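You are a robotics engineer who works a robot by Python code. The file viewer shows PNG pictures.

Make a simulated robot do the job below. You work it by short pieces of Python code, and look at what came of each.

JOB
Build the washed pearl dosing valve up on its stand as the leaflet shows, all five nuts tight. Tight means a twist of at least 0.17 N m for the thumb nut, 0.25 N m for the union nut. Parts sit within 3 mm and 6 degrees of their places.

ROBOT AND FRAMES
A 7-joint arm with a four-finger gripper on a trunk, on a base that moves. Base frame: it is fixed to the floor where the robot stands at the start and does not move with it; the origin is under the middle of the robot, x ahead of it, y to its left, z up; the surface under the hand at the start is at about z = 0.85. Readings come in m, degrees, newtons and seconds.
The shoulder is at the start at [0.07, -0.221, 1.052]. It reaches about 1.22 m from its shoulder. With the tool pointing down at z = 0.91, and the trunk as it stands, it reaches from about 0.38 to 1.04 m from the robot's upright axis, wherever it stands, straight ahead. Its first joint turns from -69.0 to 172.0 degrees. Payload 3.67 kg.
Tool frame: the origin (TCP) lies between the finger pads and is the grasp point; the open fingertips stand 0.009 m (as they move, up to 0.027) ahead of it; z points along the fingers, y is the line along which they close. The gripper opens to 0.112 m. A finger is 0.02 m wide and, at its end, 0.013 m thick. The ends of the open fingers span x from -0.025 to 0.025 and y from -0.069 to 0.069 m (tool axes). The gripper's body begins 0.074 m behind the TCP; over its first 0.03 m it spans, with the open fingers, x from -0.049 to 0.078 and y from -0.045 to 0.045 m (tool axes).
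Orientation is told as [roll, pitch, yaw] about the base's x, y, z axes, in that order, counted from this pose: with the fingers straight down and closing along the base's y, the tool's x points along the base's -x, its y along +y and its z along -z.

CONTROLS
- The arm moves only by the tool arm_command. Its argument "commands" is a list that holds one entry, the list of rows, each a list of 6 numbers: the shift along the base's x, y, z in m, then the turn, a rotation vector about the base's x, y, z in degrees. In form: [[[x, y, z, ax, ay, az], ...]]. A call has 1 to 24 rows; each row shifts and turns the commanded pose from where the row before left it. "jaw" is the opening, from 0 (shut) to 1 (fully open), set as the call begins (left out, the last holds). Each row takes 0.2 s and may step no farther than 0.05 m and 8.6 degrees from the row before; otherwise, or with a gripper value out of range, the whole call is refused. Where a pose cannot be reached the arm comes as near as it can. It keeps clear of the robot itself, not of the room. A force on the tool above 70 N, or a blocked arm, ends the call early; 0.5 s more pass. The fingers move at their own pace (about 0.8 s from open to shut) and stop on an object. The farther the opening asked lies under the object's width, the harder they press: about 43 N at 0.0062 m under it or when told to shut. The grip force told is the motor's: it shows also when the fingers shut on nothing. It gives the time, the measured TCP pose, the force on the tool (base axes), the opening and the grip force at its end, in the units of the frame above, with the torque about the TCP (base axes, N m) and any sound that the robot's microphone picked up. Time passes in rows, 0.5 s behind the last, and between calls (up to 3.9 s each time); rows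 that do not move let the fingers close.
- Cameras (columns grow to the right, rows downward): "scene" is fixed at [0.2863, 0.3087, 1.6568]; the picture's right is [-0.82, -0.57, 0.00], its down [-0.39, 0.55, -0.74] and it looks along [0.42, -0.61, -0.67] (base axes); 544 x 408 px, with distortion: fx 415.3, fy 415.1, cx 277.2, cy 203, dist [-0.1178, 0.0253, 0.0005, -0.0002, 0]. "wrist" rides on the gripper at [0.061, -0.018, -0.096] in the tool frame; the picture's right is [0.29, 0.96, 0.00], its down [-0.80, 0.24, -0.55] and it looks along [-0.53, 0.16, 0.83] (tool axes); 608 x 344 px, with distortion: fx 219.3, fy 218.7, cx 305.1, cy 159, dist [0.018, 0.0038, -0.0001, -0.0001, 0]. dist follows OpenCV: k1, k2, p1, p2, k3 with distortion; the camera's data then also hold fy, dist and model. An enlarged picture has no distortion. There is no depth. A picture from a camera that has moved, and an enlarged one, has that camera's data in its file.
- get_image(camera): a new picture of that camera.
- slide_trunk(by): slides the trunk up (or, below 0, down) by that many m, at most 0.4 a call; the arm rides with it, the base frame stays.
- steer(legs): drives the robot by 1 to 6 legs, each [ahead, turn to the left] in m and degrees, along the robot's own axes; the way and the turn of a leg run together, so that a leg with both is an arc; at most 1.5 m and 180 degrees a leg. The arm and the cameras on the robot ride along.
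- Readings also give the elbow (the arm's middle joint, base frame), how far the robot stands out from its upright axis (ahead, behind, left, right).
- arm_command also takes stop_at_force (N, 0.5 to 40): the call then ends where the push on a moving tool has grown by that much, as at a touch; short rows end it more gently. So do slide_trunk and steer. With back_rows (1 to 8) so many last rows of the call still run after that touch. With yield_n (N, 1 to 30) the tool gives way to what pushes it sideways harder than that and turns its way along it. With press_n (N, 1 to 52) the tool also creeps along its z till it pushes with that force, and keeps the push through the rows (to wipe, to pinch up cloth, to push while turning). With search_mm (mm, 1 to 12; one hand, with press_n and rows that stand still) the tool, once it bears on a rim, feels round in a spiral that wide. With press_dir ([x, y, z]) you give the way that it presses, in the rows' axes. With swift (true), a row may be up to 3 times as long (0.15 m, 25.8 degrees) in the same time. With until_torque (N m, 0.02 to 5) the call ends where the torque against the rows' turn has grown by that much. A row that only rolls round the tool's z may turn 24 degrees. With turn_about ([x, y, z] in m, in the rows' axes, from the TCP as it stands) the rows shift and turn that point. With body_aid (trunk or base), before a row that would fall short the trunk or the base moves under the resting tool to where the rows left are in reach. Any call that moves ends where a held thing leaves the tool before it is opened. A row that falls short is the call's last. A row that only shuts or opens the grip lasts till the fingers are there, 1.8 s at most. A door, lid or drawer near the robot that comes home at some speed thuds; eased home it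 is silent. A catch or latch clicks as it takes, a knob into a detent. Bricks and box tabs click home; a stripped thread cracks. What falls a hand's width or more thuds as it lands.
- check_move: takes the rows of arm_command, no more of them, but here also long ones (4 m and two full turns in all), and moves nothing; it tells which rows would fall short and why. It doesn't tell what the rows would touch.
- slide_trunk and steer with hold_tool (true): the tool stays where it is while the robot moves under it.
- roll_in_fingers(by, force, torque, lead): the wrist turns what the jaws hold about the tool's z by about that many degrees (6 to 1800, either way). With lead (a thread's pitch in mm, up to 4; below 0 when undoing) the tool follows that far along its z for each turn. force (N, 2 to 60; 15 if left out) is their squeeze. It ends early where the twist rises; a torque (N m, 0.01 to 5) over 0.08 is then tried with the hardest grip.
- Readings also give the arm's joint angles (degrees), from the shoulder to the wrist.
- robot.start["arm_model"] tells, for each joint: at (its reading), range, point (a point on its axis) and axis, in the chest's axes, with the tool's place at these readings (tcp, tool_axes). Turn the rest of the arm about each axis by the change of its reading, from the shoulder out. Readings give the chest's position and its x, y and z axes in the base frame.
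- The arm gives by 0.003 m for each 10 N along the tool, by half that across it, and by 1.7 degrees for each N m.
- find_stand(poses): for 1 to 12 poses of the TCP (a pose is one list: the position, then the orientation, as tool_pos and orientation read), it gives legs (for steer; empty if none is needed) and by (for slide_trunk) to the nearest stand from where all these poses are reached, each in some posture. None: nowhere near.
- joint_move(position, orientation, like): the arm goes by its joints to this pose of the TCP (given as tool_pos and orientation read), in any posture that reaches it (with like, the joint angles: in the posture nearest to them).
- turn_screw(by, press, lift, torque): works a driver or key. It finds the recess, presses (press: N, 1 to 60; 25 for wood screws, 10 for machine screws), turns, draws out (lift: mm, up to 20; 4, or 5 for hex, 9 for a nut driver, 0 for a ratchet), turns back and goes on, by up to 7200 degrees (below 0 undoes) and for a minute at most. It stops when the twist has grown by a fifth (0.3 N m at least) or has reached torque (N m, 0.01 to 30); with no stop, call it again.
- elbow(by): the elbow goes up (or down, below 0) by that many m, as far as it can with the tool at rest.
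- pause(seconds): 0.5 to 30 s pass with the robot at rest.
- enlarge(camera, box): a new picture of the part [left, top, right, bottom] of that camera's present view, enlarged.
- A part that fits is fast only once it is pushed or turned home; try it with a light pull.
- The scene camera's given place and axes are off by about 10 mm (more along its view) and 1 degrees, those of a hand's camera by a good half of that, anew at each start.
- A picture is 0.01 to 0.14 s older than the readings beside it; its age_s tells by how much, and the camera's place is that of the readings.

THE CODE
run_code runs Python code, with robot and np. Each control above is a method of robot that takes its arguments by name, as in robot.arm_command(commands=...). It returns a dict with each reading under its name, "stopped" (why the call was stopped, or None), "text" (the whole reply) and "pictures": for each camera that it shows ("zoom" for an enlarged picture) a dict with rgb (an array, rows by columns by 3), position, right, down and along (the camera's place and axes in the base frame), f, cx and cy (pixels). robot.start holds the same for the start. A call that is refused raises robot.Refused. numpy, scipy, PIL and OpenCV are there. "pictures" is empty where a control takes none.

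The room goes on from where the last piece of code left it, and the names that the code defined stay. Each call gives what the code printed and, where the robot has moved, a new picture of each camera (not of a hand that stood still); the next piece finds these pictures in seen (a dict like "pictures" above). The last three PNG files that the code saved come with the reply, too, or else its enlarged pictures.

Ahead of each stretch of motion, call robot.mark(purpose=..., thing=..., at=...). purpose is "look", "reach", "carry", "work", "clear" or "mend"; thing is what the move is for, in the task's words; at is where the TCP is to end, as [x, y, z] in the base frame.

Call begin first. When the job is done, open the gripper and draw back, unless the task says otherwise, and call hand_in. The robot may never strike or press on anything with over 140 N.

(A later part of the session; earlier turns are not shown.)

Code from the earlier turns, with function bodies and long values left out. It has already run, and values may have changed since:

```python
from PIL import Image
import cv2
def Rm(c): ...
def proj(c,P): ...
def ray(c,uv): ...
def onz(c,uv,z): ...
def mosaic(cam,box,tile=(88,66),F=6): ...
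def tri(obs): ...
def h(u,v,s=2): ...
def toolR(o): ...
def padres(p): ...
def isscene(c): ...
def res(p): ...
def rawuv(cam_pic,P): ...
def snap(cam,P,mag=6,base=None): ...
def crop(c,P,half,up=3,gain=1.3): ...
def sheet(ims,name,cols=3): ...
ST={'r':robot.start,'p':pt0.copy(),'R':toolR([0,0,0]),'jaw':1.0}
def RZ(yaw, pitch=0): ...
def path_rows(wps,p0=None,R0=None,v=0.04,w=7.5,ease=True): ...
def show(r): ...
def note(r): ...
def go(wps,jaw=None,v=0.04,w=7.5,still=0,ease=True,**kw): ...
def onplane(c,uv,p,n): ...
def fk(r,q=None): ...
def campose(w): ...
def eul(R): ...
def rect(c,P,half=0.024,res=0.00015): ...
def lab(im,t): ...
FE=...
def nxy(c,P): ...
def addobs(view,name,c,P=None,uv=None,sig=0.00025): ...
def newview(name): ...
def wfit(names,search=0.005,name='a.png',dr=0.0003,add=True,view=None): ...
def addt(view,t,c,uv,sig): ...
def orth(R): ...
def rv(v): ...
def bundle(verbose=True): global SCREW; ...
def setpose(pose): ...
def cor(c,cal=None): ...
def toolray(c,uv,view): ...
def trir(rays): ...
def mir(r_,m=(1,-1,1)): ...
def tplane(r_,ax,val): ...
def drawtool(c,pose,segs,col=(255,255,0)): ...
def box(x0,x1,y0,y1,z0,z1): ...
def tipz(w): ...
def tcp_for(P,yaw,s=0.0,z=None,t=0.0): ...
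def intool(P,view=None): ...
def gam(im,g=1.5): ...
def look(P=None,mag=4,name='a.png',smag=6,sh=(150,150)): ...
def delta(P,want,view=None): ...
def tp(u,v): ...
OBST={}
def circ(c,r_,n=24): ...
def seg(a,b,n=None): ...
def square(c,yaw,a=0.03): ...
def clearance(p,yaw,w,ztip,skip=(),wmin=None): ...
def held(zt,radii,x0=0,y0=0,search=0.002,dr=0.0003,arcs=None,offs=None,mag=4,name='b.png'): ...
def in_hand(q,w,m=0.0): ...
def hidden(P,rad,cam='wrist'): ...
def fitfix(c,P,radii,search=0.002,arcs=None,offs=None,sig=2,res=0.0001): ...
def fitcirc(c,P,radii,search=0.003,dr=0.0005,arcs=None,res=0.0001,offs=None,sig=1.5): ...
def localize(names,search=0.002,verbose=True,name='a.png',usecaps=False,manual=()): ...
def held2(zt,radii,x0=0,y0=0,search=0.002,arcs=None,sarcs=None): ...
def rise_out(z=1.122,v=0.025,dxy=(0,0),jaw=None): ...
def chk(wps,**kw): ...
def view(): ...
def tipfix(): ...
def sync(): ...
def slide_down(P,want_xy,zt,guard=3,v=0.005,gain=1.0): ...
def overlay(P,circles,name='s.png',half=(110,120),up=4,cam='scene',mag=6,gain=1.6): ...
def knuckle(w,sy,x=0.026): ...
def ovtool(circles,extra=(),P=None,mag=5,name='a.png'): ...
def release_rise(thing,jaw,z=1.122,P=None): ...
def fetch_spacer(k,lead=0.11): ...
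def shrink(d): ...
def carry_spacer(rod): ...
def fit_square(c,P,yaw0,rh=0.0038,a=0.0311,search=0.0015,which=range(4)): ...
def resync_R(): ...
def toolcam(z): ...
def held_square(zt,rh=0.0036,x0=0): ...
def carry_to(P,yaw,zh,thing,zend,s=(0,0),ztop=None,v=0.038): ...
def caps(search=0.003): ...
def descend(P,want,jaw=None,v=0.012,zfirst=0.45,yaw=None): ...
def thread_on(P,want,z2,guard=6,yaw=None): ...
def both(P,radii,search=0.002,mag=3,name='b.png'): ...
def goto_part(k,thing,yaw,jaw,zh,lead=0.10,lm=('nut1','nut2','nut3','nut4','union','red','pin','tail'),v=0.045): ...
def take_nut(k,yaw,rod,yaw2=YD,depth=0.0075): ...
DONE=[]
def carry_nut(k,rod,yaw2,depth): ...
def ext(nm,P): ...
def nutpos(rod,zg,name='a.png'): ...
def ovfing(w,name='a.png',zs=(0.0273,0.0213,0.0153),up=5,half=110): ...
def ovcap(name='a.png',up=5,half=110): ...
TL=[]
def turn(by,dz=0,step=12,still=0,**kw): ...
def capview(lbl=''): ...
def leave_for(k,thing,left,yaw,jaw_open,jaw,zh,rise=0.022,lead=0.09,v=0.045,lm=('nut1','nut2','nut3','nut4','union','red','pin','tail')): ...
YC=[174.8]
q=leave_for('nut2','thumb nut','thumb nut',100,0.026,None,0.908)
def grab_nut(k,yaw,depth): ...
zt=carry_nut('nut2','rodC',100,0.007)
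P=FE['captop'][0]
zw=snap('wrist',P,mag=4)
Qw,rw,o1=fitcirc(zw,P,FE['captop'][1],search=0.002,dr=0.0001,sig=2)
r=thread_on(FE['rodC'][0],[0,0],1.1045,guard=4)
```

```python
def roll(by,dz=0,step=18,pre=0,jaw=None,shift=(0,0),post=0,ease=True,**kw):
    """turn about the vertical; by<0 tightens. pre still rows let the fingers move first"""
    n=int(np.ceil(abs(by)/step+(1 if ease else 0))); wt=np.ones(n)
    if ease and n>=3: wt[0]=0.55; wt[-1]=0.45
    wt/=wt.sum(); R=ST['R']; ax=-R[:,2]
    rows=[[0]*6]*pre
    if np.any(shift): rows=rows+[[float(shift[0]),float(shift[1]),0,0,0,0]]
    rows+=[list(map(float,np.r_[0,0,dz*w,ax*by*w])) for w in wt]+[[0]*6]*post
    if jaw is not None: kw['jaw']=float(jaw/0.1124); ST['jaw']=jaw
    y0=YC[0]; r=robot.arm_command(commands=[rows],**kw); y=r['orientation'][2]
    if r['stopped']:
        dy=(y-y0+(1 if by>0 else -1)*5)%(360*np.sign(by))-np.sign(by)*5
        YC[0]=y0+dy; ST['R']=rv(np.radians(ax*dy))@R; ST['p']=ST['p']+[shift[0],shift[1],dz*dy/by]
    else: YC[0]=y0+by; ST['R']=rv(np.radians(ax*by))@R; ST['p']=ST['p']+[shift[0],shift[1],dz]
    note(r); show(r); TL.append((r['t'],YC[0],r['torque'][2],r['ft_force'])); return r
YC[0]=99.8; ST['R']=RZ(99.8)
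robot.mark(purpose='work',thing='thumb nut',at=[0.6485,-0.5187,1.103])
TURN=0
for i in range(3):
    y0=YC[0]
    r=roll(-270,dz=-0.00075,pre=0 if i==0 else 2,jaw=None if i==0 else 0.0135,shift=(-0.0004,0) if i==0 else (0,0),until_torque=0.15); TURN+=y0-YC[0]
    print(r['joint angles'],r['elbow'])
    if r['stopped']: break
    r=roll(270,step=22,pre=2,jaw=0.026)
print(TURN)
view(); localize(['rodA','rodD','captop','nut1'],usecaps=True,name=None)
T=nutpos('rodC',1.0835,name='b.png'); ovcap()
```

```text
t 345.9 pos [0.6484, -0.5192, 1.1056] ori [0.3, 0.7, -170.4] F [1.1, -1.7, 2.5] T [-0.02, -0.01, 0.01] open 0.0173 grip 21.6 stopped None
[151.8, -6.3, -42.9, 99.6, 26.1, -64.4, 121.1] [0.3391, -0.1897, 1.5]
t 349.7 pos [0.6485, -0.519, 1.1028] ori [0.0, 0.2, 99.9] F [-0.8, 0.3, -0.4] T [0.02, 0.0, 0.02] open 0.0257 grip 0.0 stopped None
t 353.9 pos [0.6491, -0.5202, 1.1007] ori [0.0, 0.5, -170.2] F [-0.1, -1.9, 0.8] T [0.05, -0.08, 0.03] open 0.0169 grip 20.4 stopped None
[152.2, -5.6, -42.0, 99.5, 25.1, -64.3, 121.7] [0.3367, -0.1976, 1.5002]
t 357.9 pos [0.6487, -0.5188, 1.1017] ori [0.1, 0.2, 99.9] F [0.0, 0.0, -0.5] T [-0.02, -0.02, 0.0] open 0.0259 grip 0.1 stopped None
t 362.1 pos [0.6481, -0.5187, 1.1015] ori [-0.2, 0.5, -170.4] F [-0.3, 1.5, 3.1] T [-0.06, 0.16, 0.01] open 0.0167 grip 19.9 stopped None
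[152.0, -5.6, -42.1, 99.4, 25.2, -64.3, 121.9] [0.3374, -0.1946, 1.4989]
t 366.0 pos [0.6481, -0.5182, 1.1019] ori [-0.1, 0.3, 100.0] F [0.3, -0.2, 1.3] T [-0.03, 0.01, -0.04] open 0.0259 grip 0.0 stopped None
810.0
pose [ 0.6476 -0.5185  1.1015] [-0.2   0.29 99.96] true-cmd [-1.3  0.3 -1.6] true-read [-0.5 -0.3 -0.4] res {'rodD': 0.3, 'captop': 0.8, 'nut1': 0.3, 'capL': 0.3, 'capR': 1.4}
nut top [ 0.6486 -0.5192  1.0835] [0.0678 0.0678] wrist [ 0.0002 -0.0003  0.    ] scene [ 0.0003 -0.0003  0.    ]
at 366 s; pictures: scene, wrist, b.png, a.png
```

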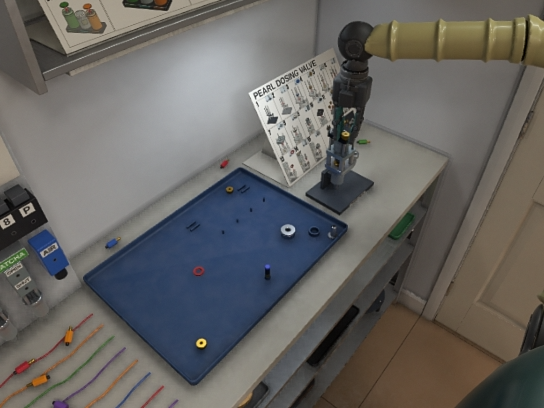

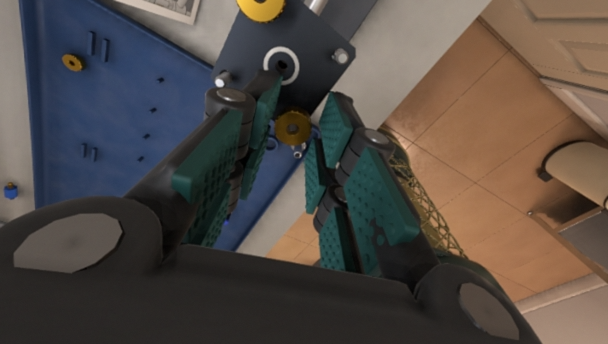

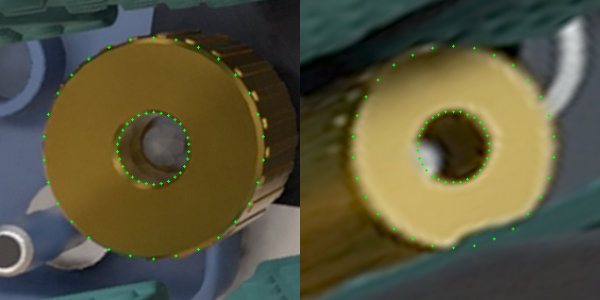

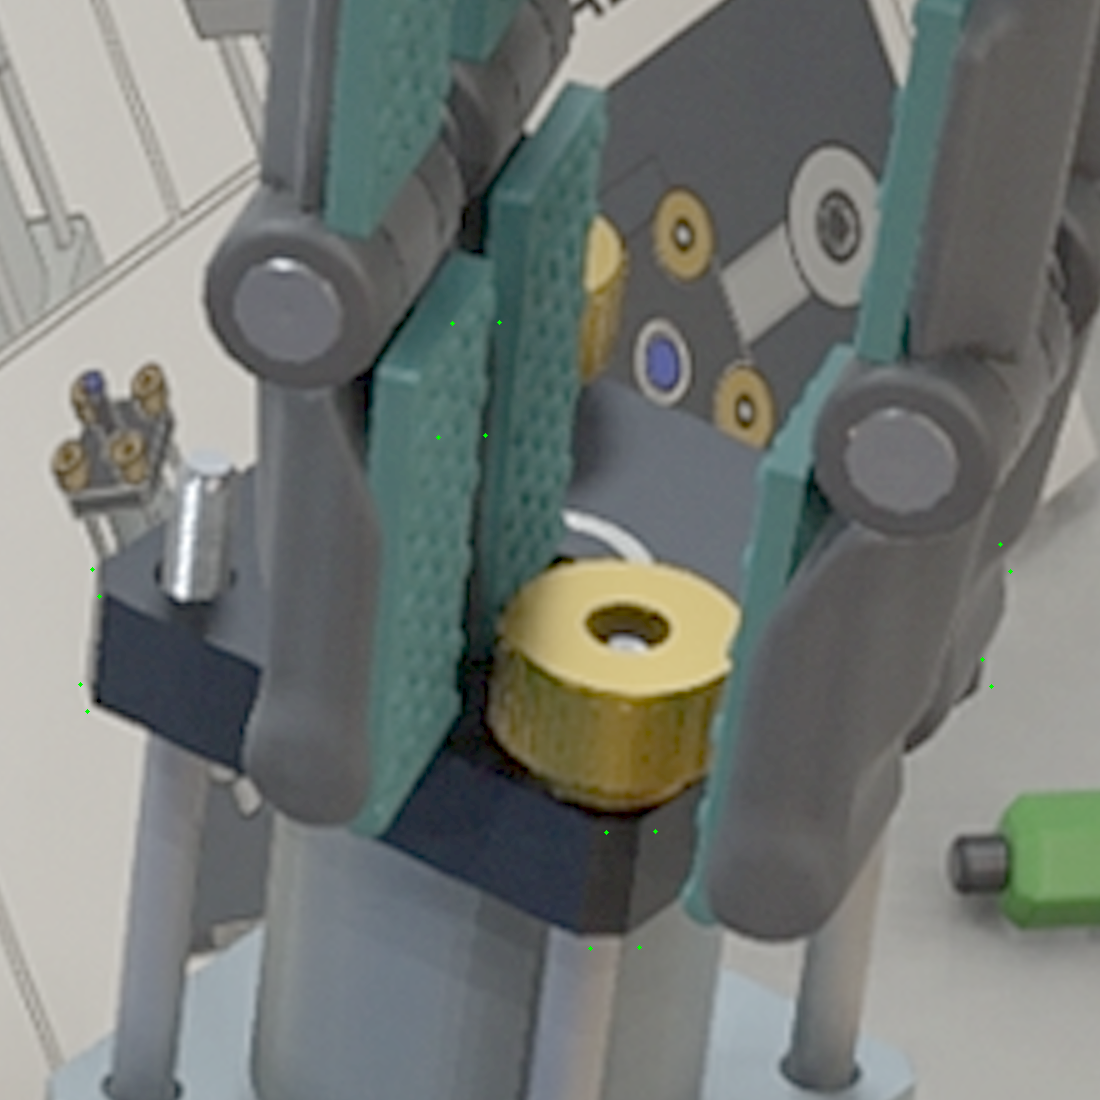

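```python
robot.mark(purpose='work',thing='thumb nut',at=[0.6485,-0.5187,1.102])
y0=YC[0]
r=roll(-90,dz=-0.00025,step=15,pre=2,jaw=0.0095,until_torque=0.1)
if not r['stopped']:
    r=roll(-138,dz=-0.00038,step=6,ease=False,until_torque=0.07)
TURN+=y0-YC[0]; print(TURN,YC[0]); ovcap()
```

```text
t 368.5 pos [0.649, -0.5194, 1.0993] ori [0.1, 0.1, 9.9] F [-1.5, 1.4, -0.1] T [0.09, -0.09, 0.03] open 0.0168 grip 42.7 stopped None
t 374.3 pos [0.6488, -0.5195, 1.099] ori [-0.1, 0.2, -92.3] F [-0.2, -1.7, 0.3] T [-0.03, 0.0, 0.01] open 0.0168 grip 42.7 stopped stopped in row 19: the torque grew by the amount asked; the commanded pose is now the measured one
1002.1 -92.3
at 374 s; pictures: scene, wrist, a.png
```

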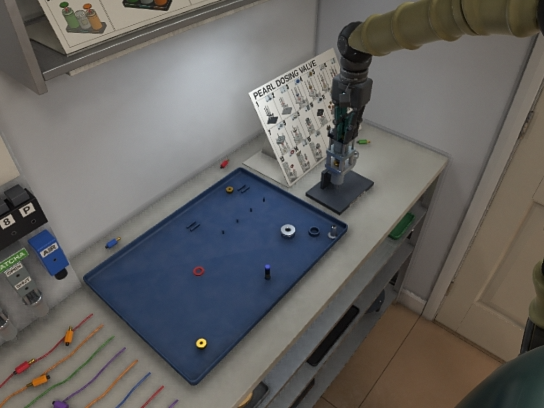

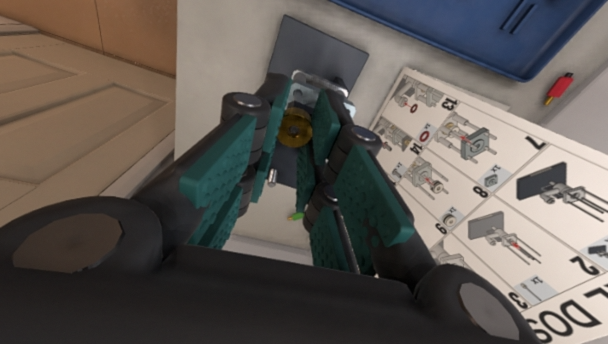

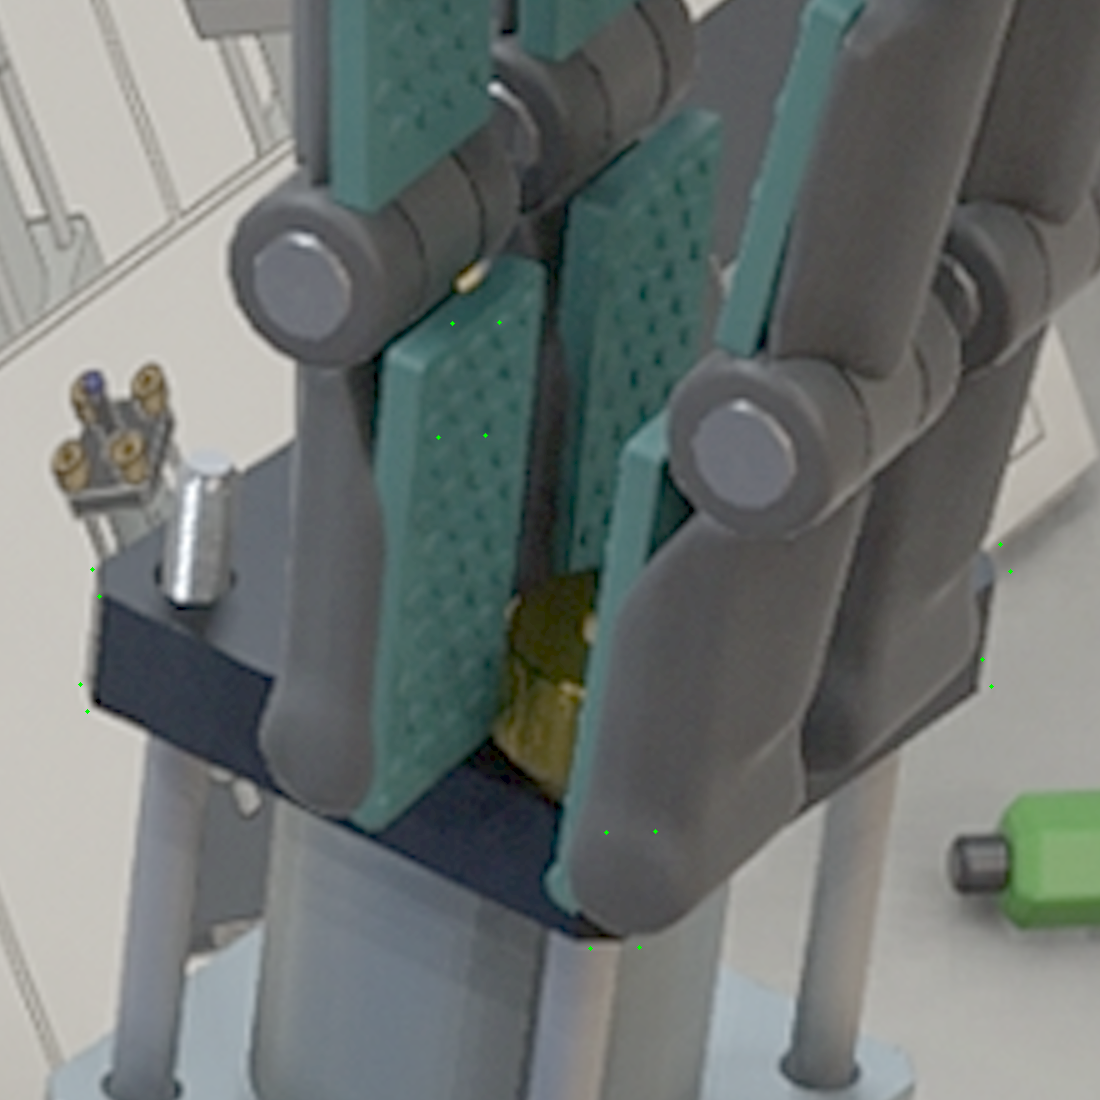

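```python
y0=YC[0]
r=roll(-48,dz=0,step=2,ease=False,until_torque=0.26); print(r['text'])
print(y0-YC[0]); ovcap()
```

```text
t 379.3 pos [0.6488, -0.5195, 1.0989] ori [-0.2, -0.1, -139.8] F [-1.2, 1.6, -0.1] T [-0.02, 0.0, 0.11] open 0.0168 grip 42.7 stopped None
t: 379.3
tool_pos: [0.6488, -0.5195, 1.0989]
orientation: [-0.2, -0.1, -139.8]
ft_force: [-1.2, 1.6, -0.1]
torque: [-0.02, 0.0, 0.11]
opening: 0.0168
gripper_force: 42.7
joint angles: [156.1, -0.2, -35.4, 99.3, 15.5, -62.0, 99.3]
elbow: [0.3095, -0.2431, 1.518]
joints allow a turn about the tool's z of: [90.0, -330.0]
trunk travel left (down, up): [-0.502, 0.338]
robot x, y, heading: [-0.0009, -0.0001, -0.4]
stands out: [0.716, 0.28, 0.3, 0.586]
chest position: [0.0009, -0.0002, 1.0535]
chest axes: [[1.0, 0.0001, -0.0002], [-0.0001, 1.0, 0.0003], [0.0002, -0.0003, 1.0]]
48.000000000000014
at 379 s; pictures: scene, wrist, a.png
```

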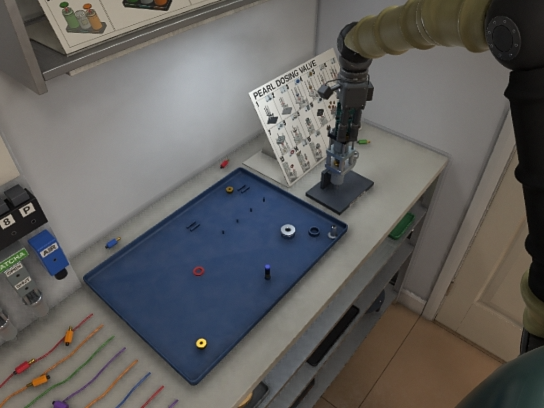

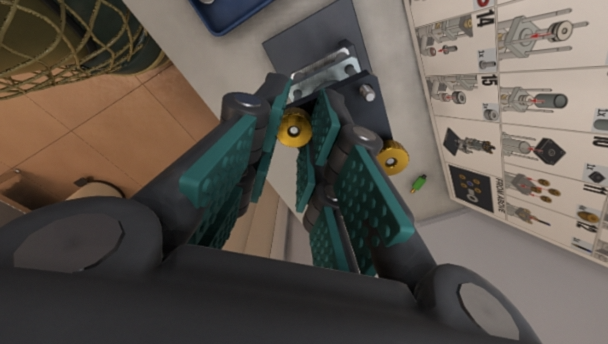

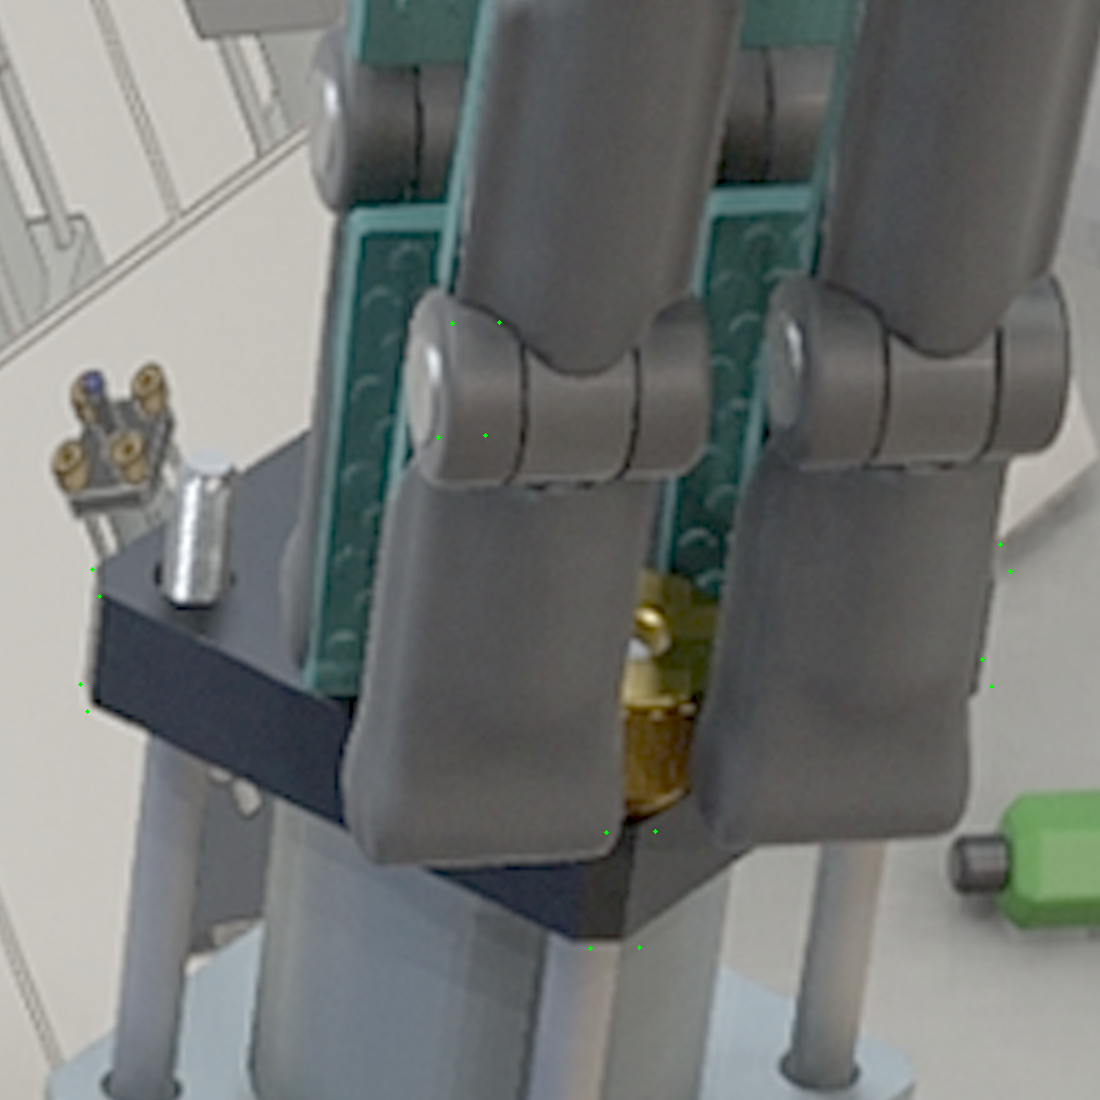

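```python
y0=YC[0]
r=roll(-60,dz=0,step=2.5,ease=False,until_torque=0.16); print(r['text'])
print(y0-YC[0]); ovcap()
```

```text
t 386.7 pos [0.6488, -0.5194, 1.0988] ori [0.0, -0.1, 166.7] F [0.3, 0.2, -0.5] T [-0.06, -0.04, -0.14] open 0.0168 grip 42.1 stopped stopped in row 23: the torque grew by the amount asked; the commanded pose is now the measured one
t: 386.7
tool_pos: [0.6488, -0.5194, 1.0988]
orientation: [0.0, -0.1, 166.7]
ft_force: [0.3, 0.2, -0.5]
torque: [-0.06, -0.04, -0.14]
opening: 0.0168
gripper_force: 42.1
joint angles: [148.4, -9.1, -47.0, 99.4, 31.1, -66.9, 139.8]
elbow: [0.3624, -0.1668, 1.4817]
joints allow a turn about the tool's z of: [40.0, -360.0]
trunk travel left (down, up): [-0.501, 0.339]
robot x, y, heading: [-0.0009, -0.0001, -0.4]
stands out: [0.738, 0.28, 0.3, 0.584]
chest position: [0.0011, -0.0004, 1.0535]
chest axes: [[1.0, 0.0, -0.0004], [0.0, 1.0, 0.0005], [0.0004, -0.0005, 1.0]]
stopped in row 23: the torque grew by the amount asked; the commanded pose is now the measured one
53.0
at 387 s; pictures: scene, wrist, a.png
```

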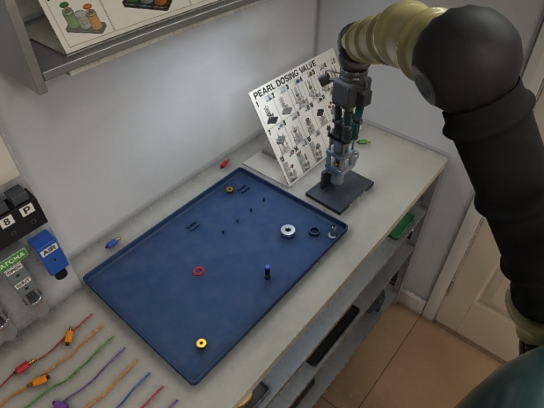

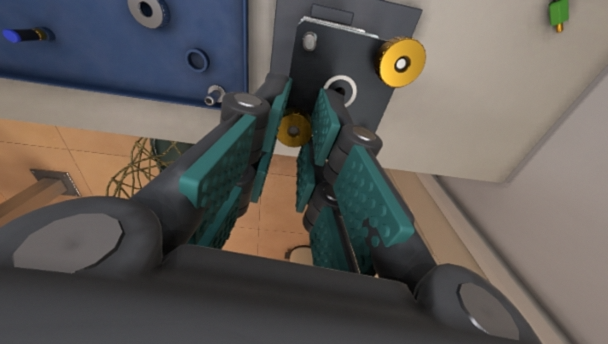

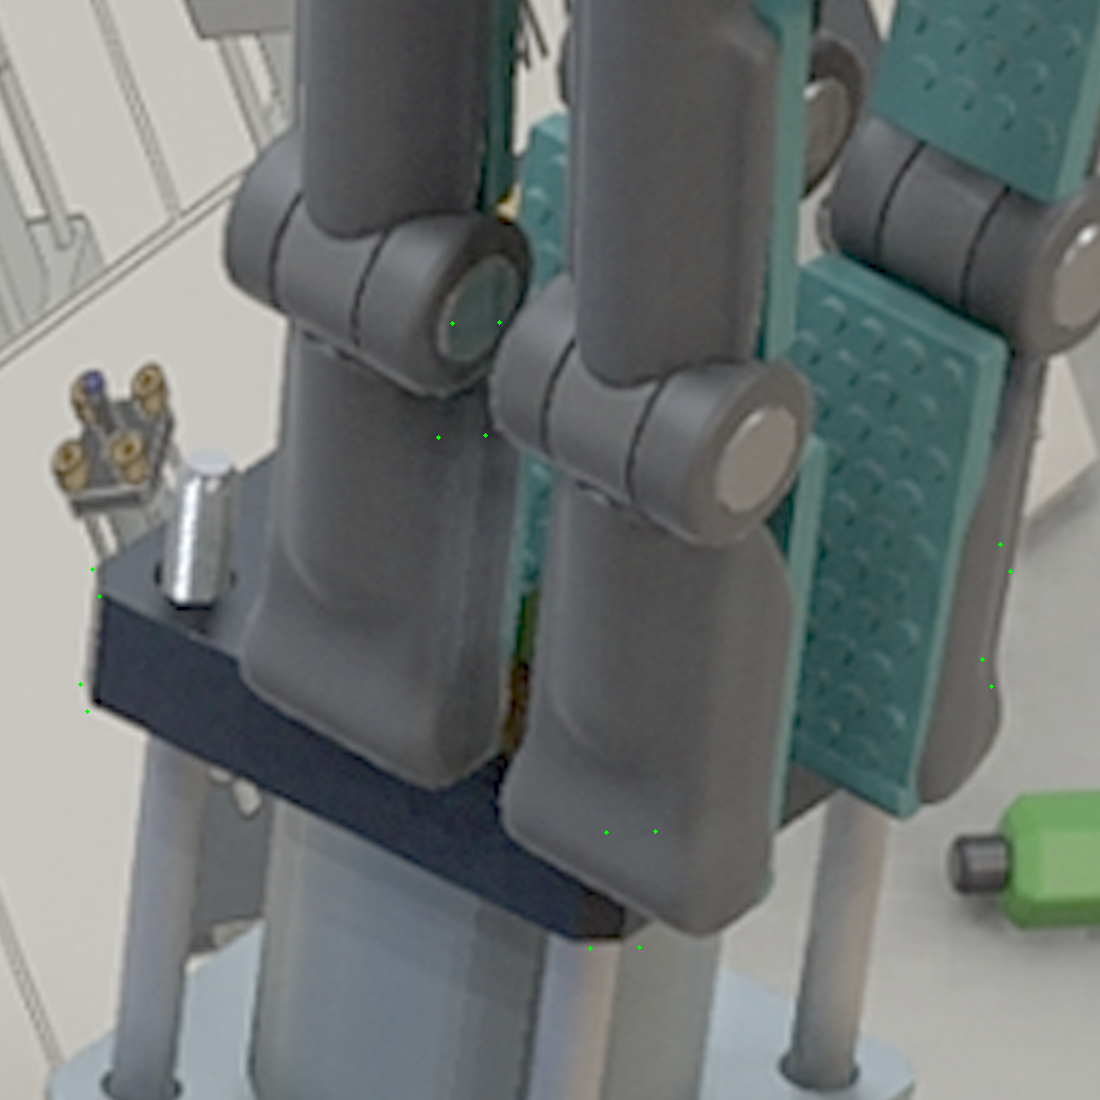

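```python
DONE.append('rodC')
print([(y,clearance(FE['nut1'][0],y,0.026,0.8625,skip=('nut1',))[0]) for y in range(-90,11,10)])
print([(y,clearance(FE['nut4'][0],y,0.026,0.861,skip=('nut4',))[0]) for y in range(-90,11,10)])
# heights of the rails from two views
P=np.array([0.908,-0.405,0.86]); z=snap('scene',P,mag=6); c=crop(z,P,70,up=6,gain=2.4); im=c['rgb'].copy()
for (x,y) in [(0.9085,-0.3885),(0.8925,-0.386)]:
    for h in range(0,10,2):
        u=proj(c,np.array([x,y,0.8537+h/1000]))[0]; cv2.circle(im,tuple(np.int32(np.round(u))),2,(0,255,0),-1)
Image.fromarray(im).save('a.png')
```

```text
[(-90, (np.float64(15.5), 'rim')), (-80, (np.float64(11.9), 'rim')), (-70, (np.float64(9.2), 'rim')), (-60, (np.float64(7.6), 'rim')), (-50, (np.float64(7.1), 'rim')), (-40, (np.float64(7.7), 'rim')), (-30, (np.float64(9.4), 'rim')), (-20, (np.float64(12.2), 'rim')), (-10, (np.float64(15.9), 'rim')), (0, (np.float64(16.4), 'rim')), (10, (np.float64(12.5), 'rim'))]
[(-90, (np.float64(27.6), 'rim')), (-80, (np.float64(24.0), 'rim')), (-70, (np.float64(21.3), 'rim')), (-60, (np.float64(19.6), 'rim')), (-50, (np.float64(19.1), 'rim')), (-40, (np.float64(19.6), 'rim')), (-30, (np.float64(21.3), 'rim')), (-20, (np.float64(24.0), 'rim')), (-10, (np.float64(27.7), 'rim')), (0, (np.float64(28.6), 'rim')), (10, (np.float64(24.7), 'rim'))]
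at 387 s; pictures: a.png
```

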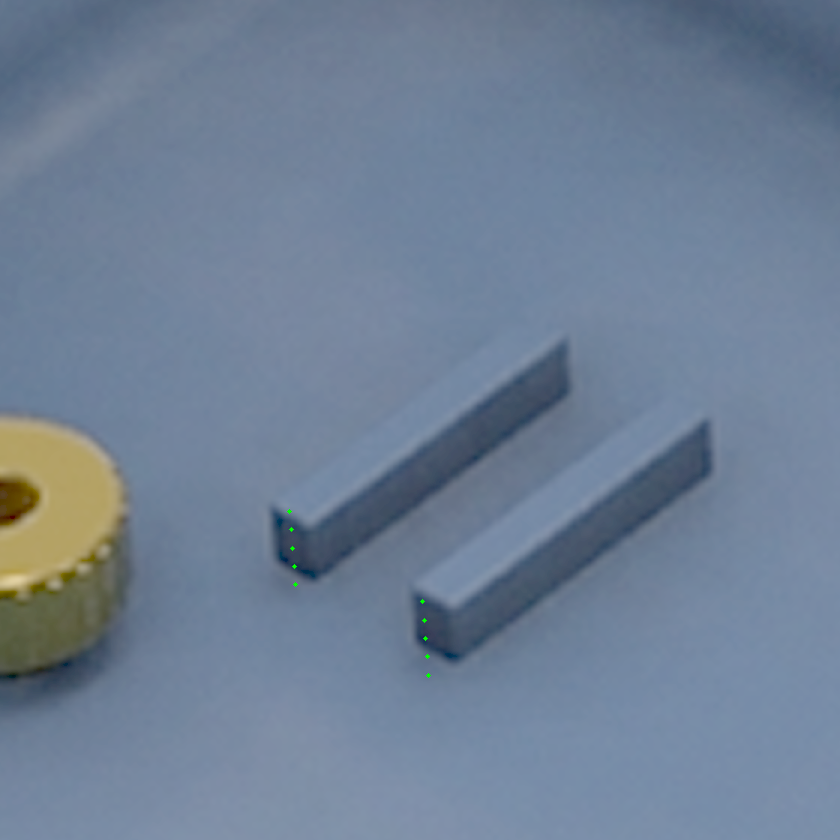

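```python
def leave_for(k,thing,left,yaw,jaw_open,jaw,zh,rise=0.022,lead=0.09,v=0.045,lm=('nut1','nut2','nut3','nut4','union','red','pin','tail'),f=(0.04,0.25,0.8)):
    pb=FE[k][0].copy(); p0=np.array(ST['r']['tool_pos']); ST['p']=p0.copy(); y0=YC[0]
    u=np.r_[(pb-p0)[:2],0]; u/=np.linalg.norm(u)
    wps=[(p0+[0,0,rise],RZ(y0+f[0]*(yaw-y0))),(p0+lead*u+[0,0,rise+0.004],RZ(y0+f[1]*(yaw-y0))),(np.r_[pb[:2],zh+0.09]-0.06*u,RZ(y0+f[2]*(yaw-y0))),(np.r_[pb[:2],zh+0.028]-0.008*u,RZ(yaw)),([pb[0],pb[1],zh],None)]
    assert chk(wps,v=v,w=8.3) and len(path_rows(wps,v=v,w=8.3)[0])<=23
    robot.mark(purpose='clear',thing=left,at=[float(p0[0]),float(p0[1]),float(p0[2]+rise)])
    if jaw_open is not None: go([(p0,None)],jaw=jaw_open)
    robot.mark(purpose='reach',thing=thing,at=[float(pb[0]),float(pb[1]),float(pb[2]+0.02)])
    go(wps,v=v,w=8.3,jaw=jaw,still=1); YC[0]=yaw
    view(); localize([x for x in lm if x in OBST],search=0.003,usecaps=True)
    q=intool(FE[k][0]); print(k,q*1000); return q
print(YC)
q=leave_for('nut1','thumb nut','thumb nut',-40,0.026,None,0.908)
print(ST['r']['joint angles'],ST['r']['elbow'])
ovtool([(0,0,0.0105,q[2])],[(FE['nut1'][0],0.0101)],name='b.png',mag=3)
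def tower(name='c.png',up=4,half=135):
    P=RCtop+[0,0,-0.015]; z=snap('scene',P,mag=6); c=crop(z,P,half,up=up,gain=2.0); Image.fromarray(c['rgb']).save(name)
RCtop=np.array([0.6676,-0.5434,1.0811]); tower()
```

```text
[np.float64(-193.3)]
21 every row is in reach
t 387.3 pos [0.6485, -0.5193, 1.099] ori [-0.1, 0.0, 167.2] F [0.1, -0.4, 0.2] T [-0.02, 0.0, -0.02] open 0.0254 grip 0.0 stopped None
t 392.2 pos [0.9254, -0.3703, 0.9092] ori [0.0, -0.2, -39.7] F [-0.4, 1.4, 0.1] T [-0.01, -0.01, 0.01] open 0.0254 grip 0.0 stopped None
pose [ 0.925  -0.3704  0.909 ] [  0.03  -0.21 -39.69] true-cmd [-0.1  0.6  1. ] true-read [-0.4 -0.1 -0.2] res {'nut1': 0.5, 'capL': 0.3, 'capR': 1.5}
nut1 [-0.2894 -0.4229 42.0051]
[128.2, 9.7, -3.1, 68.0, -4.1, -59.6, 32.2] [0.4936, -0.3111, 1.3397]
at 392 s; pictures: scene, wrist, a.png, b.png, c.png
```

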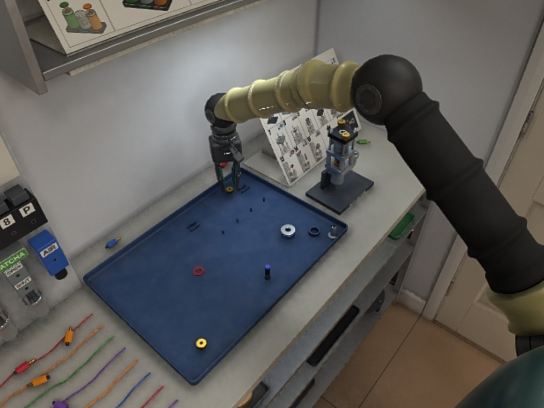

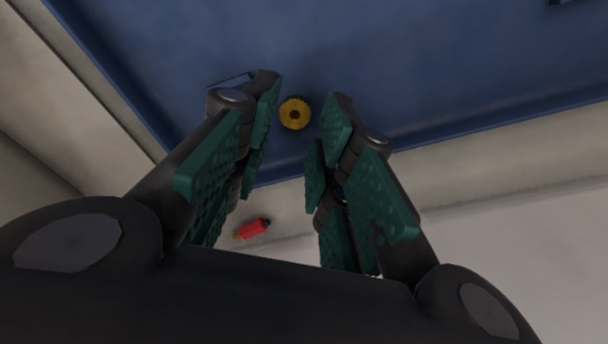

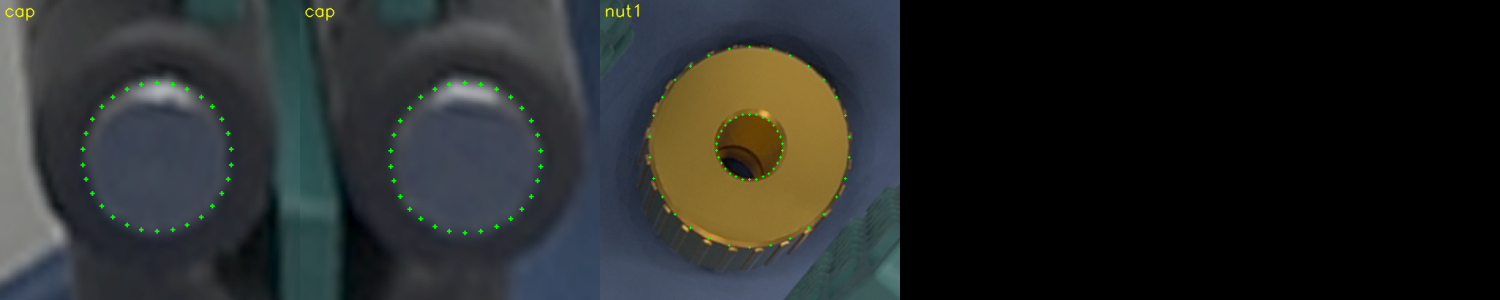

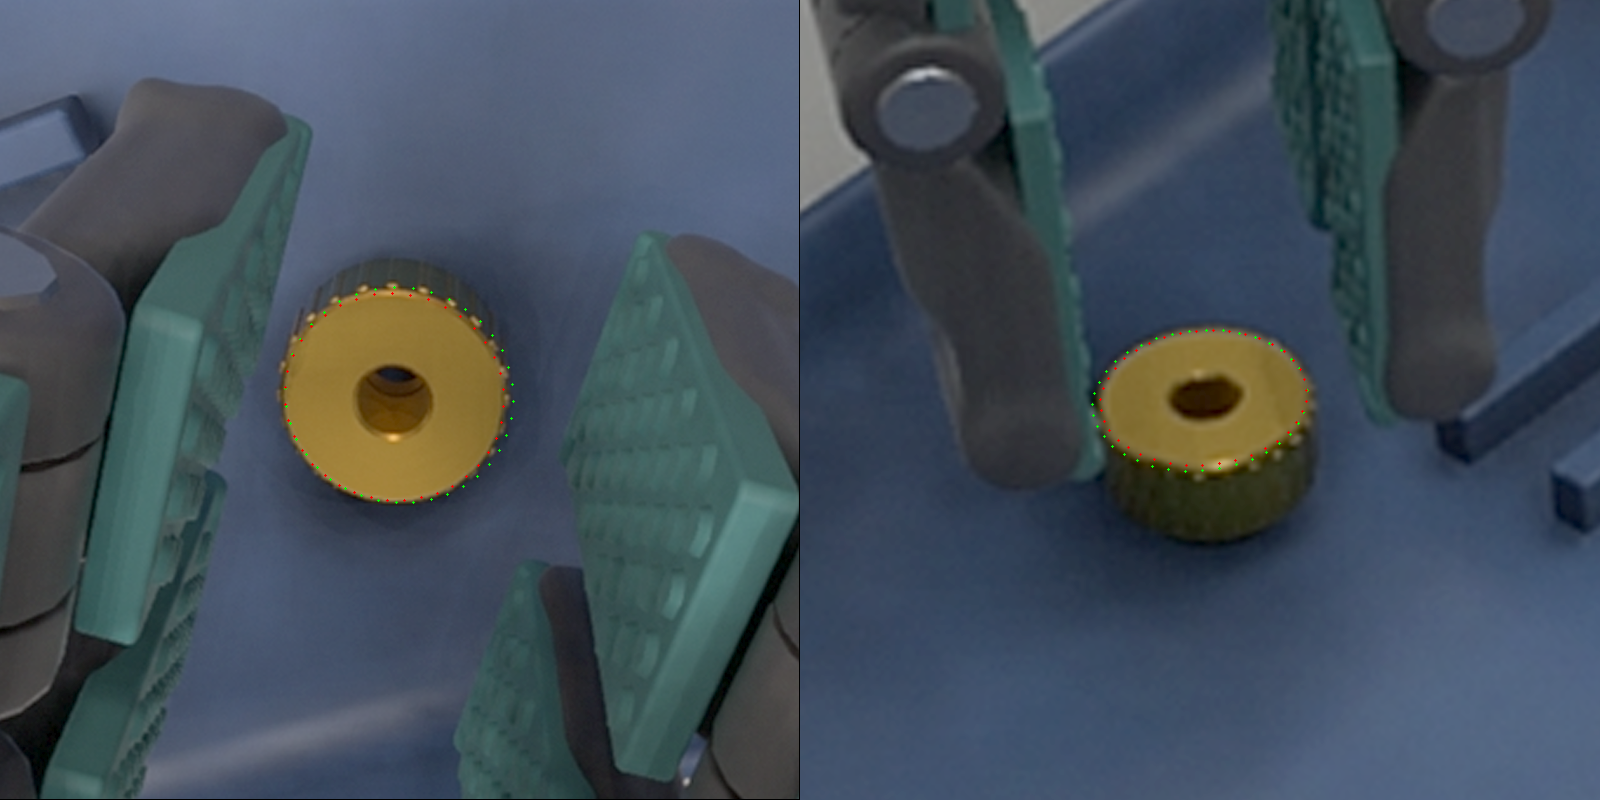

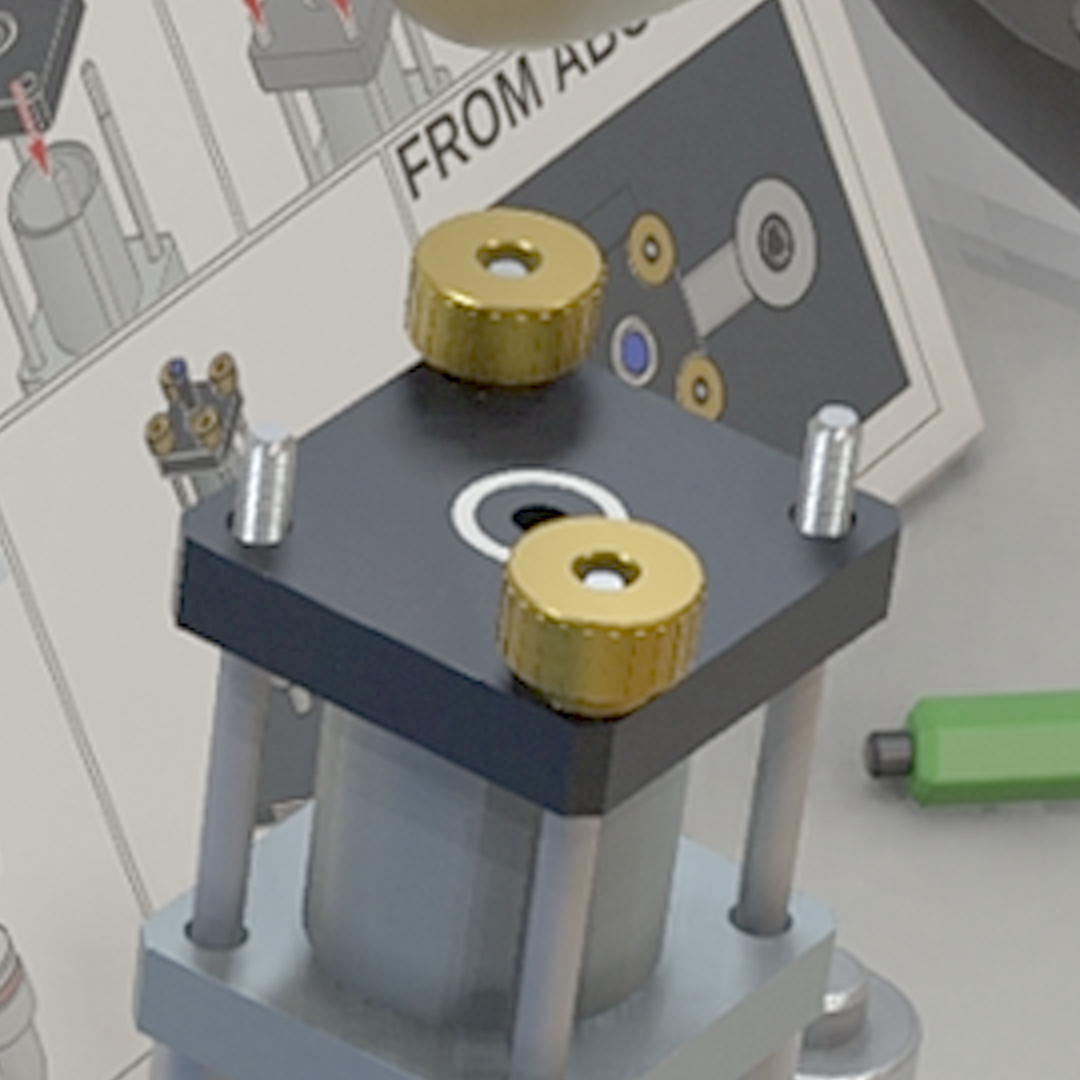

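```python
def nut_h(rod,zg=1.0825):
    P=np.r_[FE[rod][0][:2],zg]; z=snap('scene',P); Q,rr,ov=fitcirc(z,P,[0.0101,0.0037],search=0.002,dr=0.0002,sig=2)
    c=z['position']; d=Q-c; t=((P-c)[:2]@d[:2])/(d[:2]@d[:2]); X=c+t*d; print(rod,'nut top',X,'off',(X-P)[:2]*1000); return X
for k in 'BC':
    X=nut_h('rod'+k); FE['n'+k]=[np.r_[FE['rod'+k][0][:2],X[2]],[0.0101,0.0037]]
P=FE['captop'][0]
grab_nut('nut1',-40,0.005)
def carry_nut(k,rod,yaw2,depth):
    del OBST[k]
    r=carry_to(FE[rod][0],yaw2,1.0811+0.0272-depth+0.0133+0.006,'thumb nut',1.108,v=0.042); YC[0]=yaw2
    view(); localize([x for x in['rodA','rodB','rodC','rodD'] if x!=rod and x not in DONE]+['n'+x[-1] for x in DONE],usecaps=True)
    H=held(0.0272-depth,[0.0101,0.0037],dr=0.0002,name=None); zt=0.0272-depth+H[0]*2.05
    print(rod,intool(FE[rod][0])*1000,'top',zt)
    ovtool([(0,0,0.0105,zt),(0,0,0.011,zt+0.0095),(0,0,0.007,zt+0.0133)],[(FE[rod][0],0.002)],name='b.png',mag=4)
    return zt
zt=carry_nut('nut1','rodA',95,0.005)
```

```text
rodB nut top [ 0.687  -0.5679  1.0825] off [0.2147 0.0989]
rodC nut top [ 0.6486 -0.5188  1.0829] off [0.1761 0.0777]
shift [  0.0164  -0.549  -19.8041]
t 393.3 pos [0.9248, -0.37, 0.8899] ori [0.0, -0.2, -39.7] F [-0.7, 0.1, 0.4] T [-0.02, 0.05, 0.03] open 0.0254 grip 0.1 stopped None
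t 394.5 pos [0.9246, -0.3698, 0.8904] ori [0.0, -0.1, -39.7] F [-0.6, 0.3, 3.3] T [0.03, 0.04, -0.01] open 0.0173 grip 20.4 stopped None
held at [ 1.2472 -0.2535 22.2   ] [10.285   3.4033]
22 every row is in reach
t 400.3 pos [0.6927, -0.5246, 1.1237] ori [-0.1, 0.2, 95.2] F [-0.5, -0.7, -0.9] T [0.03, 0.0, -0.04] open 0.0173 grip 19.9 stopped None
pose [ 0.6926 -0.5258  1.1232] [-0.07  0.23 95.19] true-cmd [ 0.5 -1.6  0.6] true-read [-0.1 -1.2 -0.5] res {'rodD': 0.7, 'nB': 0.5, 'capL': 2.1, 'capR': 0.6}
held at [ 1.2085 -0.1917 22.2   ] [10.2399  3.3135]
rodA [-1.8094  0.3622 42.1513] top 0.02467737712552759
at 400 s; pictures: scene, wrist, a.png, b.png
```

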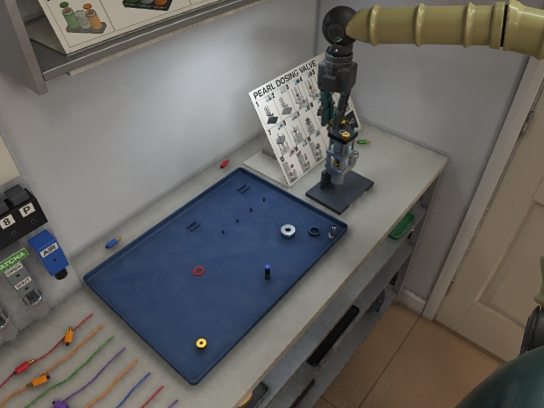

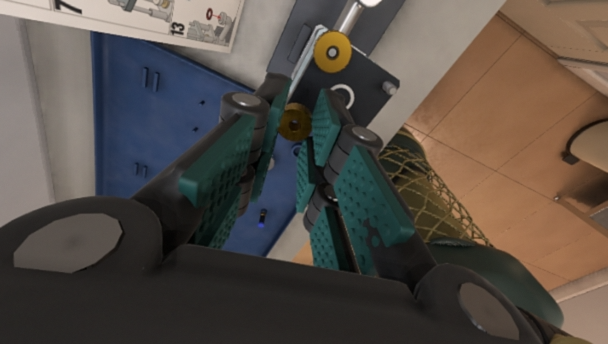

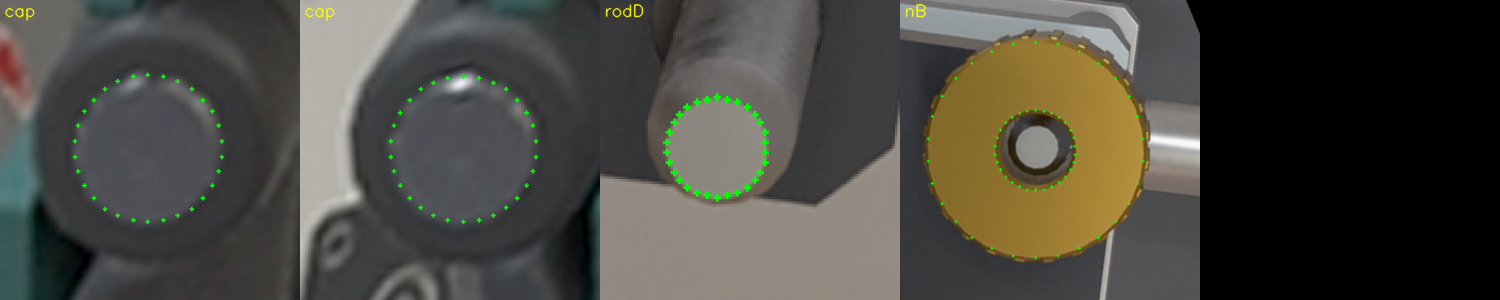

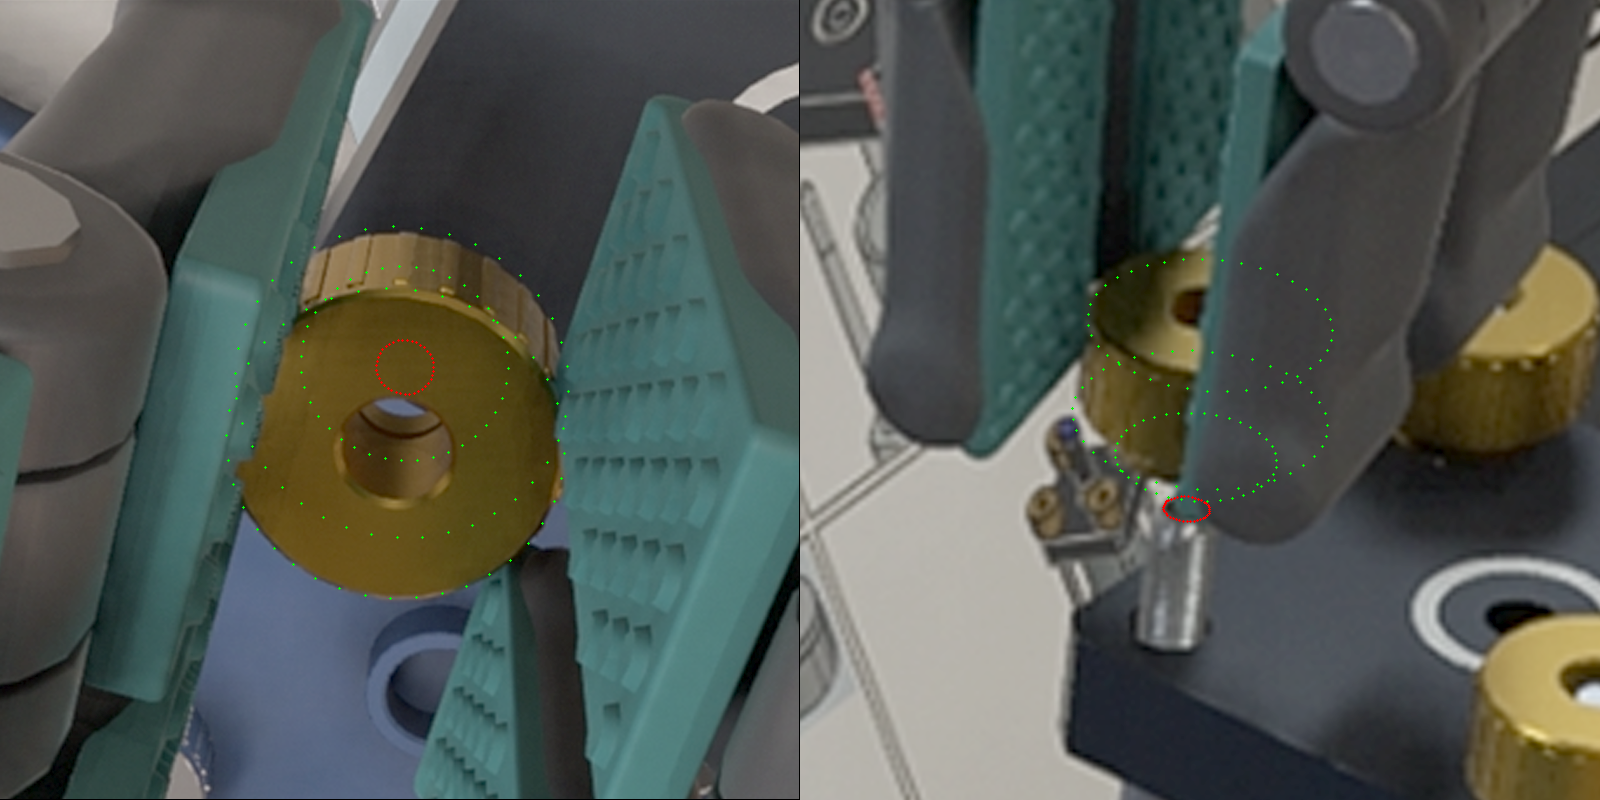

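```python
robot.mark(purpose='carry',thing='thumb nut',at=[float(FE['rodA'][0][0]),float(FE['rodA'][0][1]),1.110])
r=thread_on(FE['rodA'][0],[0,0],1.1092,guard=4)
view(); localize(['rodD','nB','nC'],usecaps=True,name=None)
H=held(zt,[0.0101,0.0037],dr=0.0002,name=None)
print('rodA',intool(FE['rodA'][0])*1000)
ovtool([(0,0,0.0101,zt)],[(FE['rodA'][0],0.002)],name='b.png',mag=4)
print(r["joints allow a turn about the tool's z of"],r['joint angles'])
```

```text
need [-0.5244  1.7692  0.    ] shift [-0.3042  1.0261  0.    ]
t 402.3 pos [0.6921, -0.5239, 1.1091] ori [-0.2, 0.2, 95.2] F [1.2, -0.7, -0.8] T [0.0, -0.06, 0.0] open 0.0173 grip 20.3 stopped stopped in row 6: the force on the tool changed by as much as was asked; the commanded pose now lies on the row's line, as far along as the tool got
pose [ 0.6919 -0.5238  1.1094] [-0.15  0.23 95.18] true-cmd [-0.2  0.1  0.3] true-read [-0.2  0.1  0.3] res {'rodD': 1.0, 'nB': 0.5, 'capL': 2.4, 'capR': 0.6}
held at [ 0.074   0.014  24.6774] [10.4513  3.4351]
rodA [ 0.3727 -0.1347 28.3249]
[340.0, -90.0] [162.7, 42.9, 9.6, 92.6, -45.3, -77.4, -86.0]
at 402 s; pictures: scene, wrist, b.png
```

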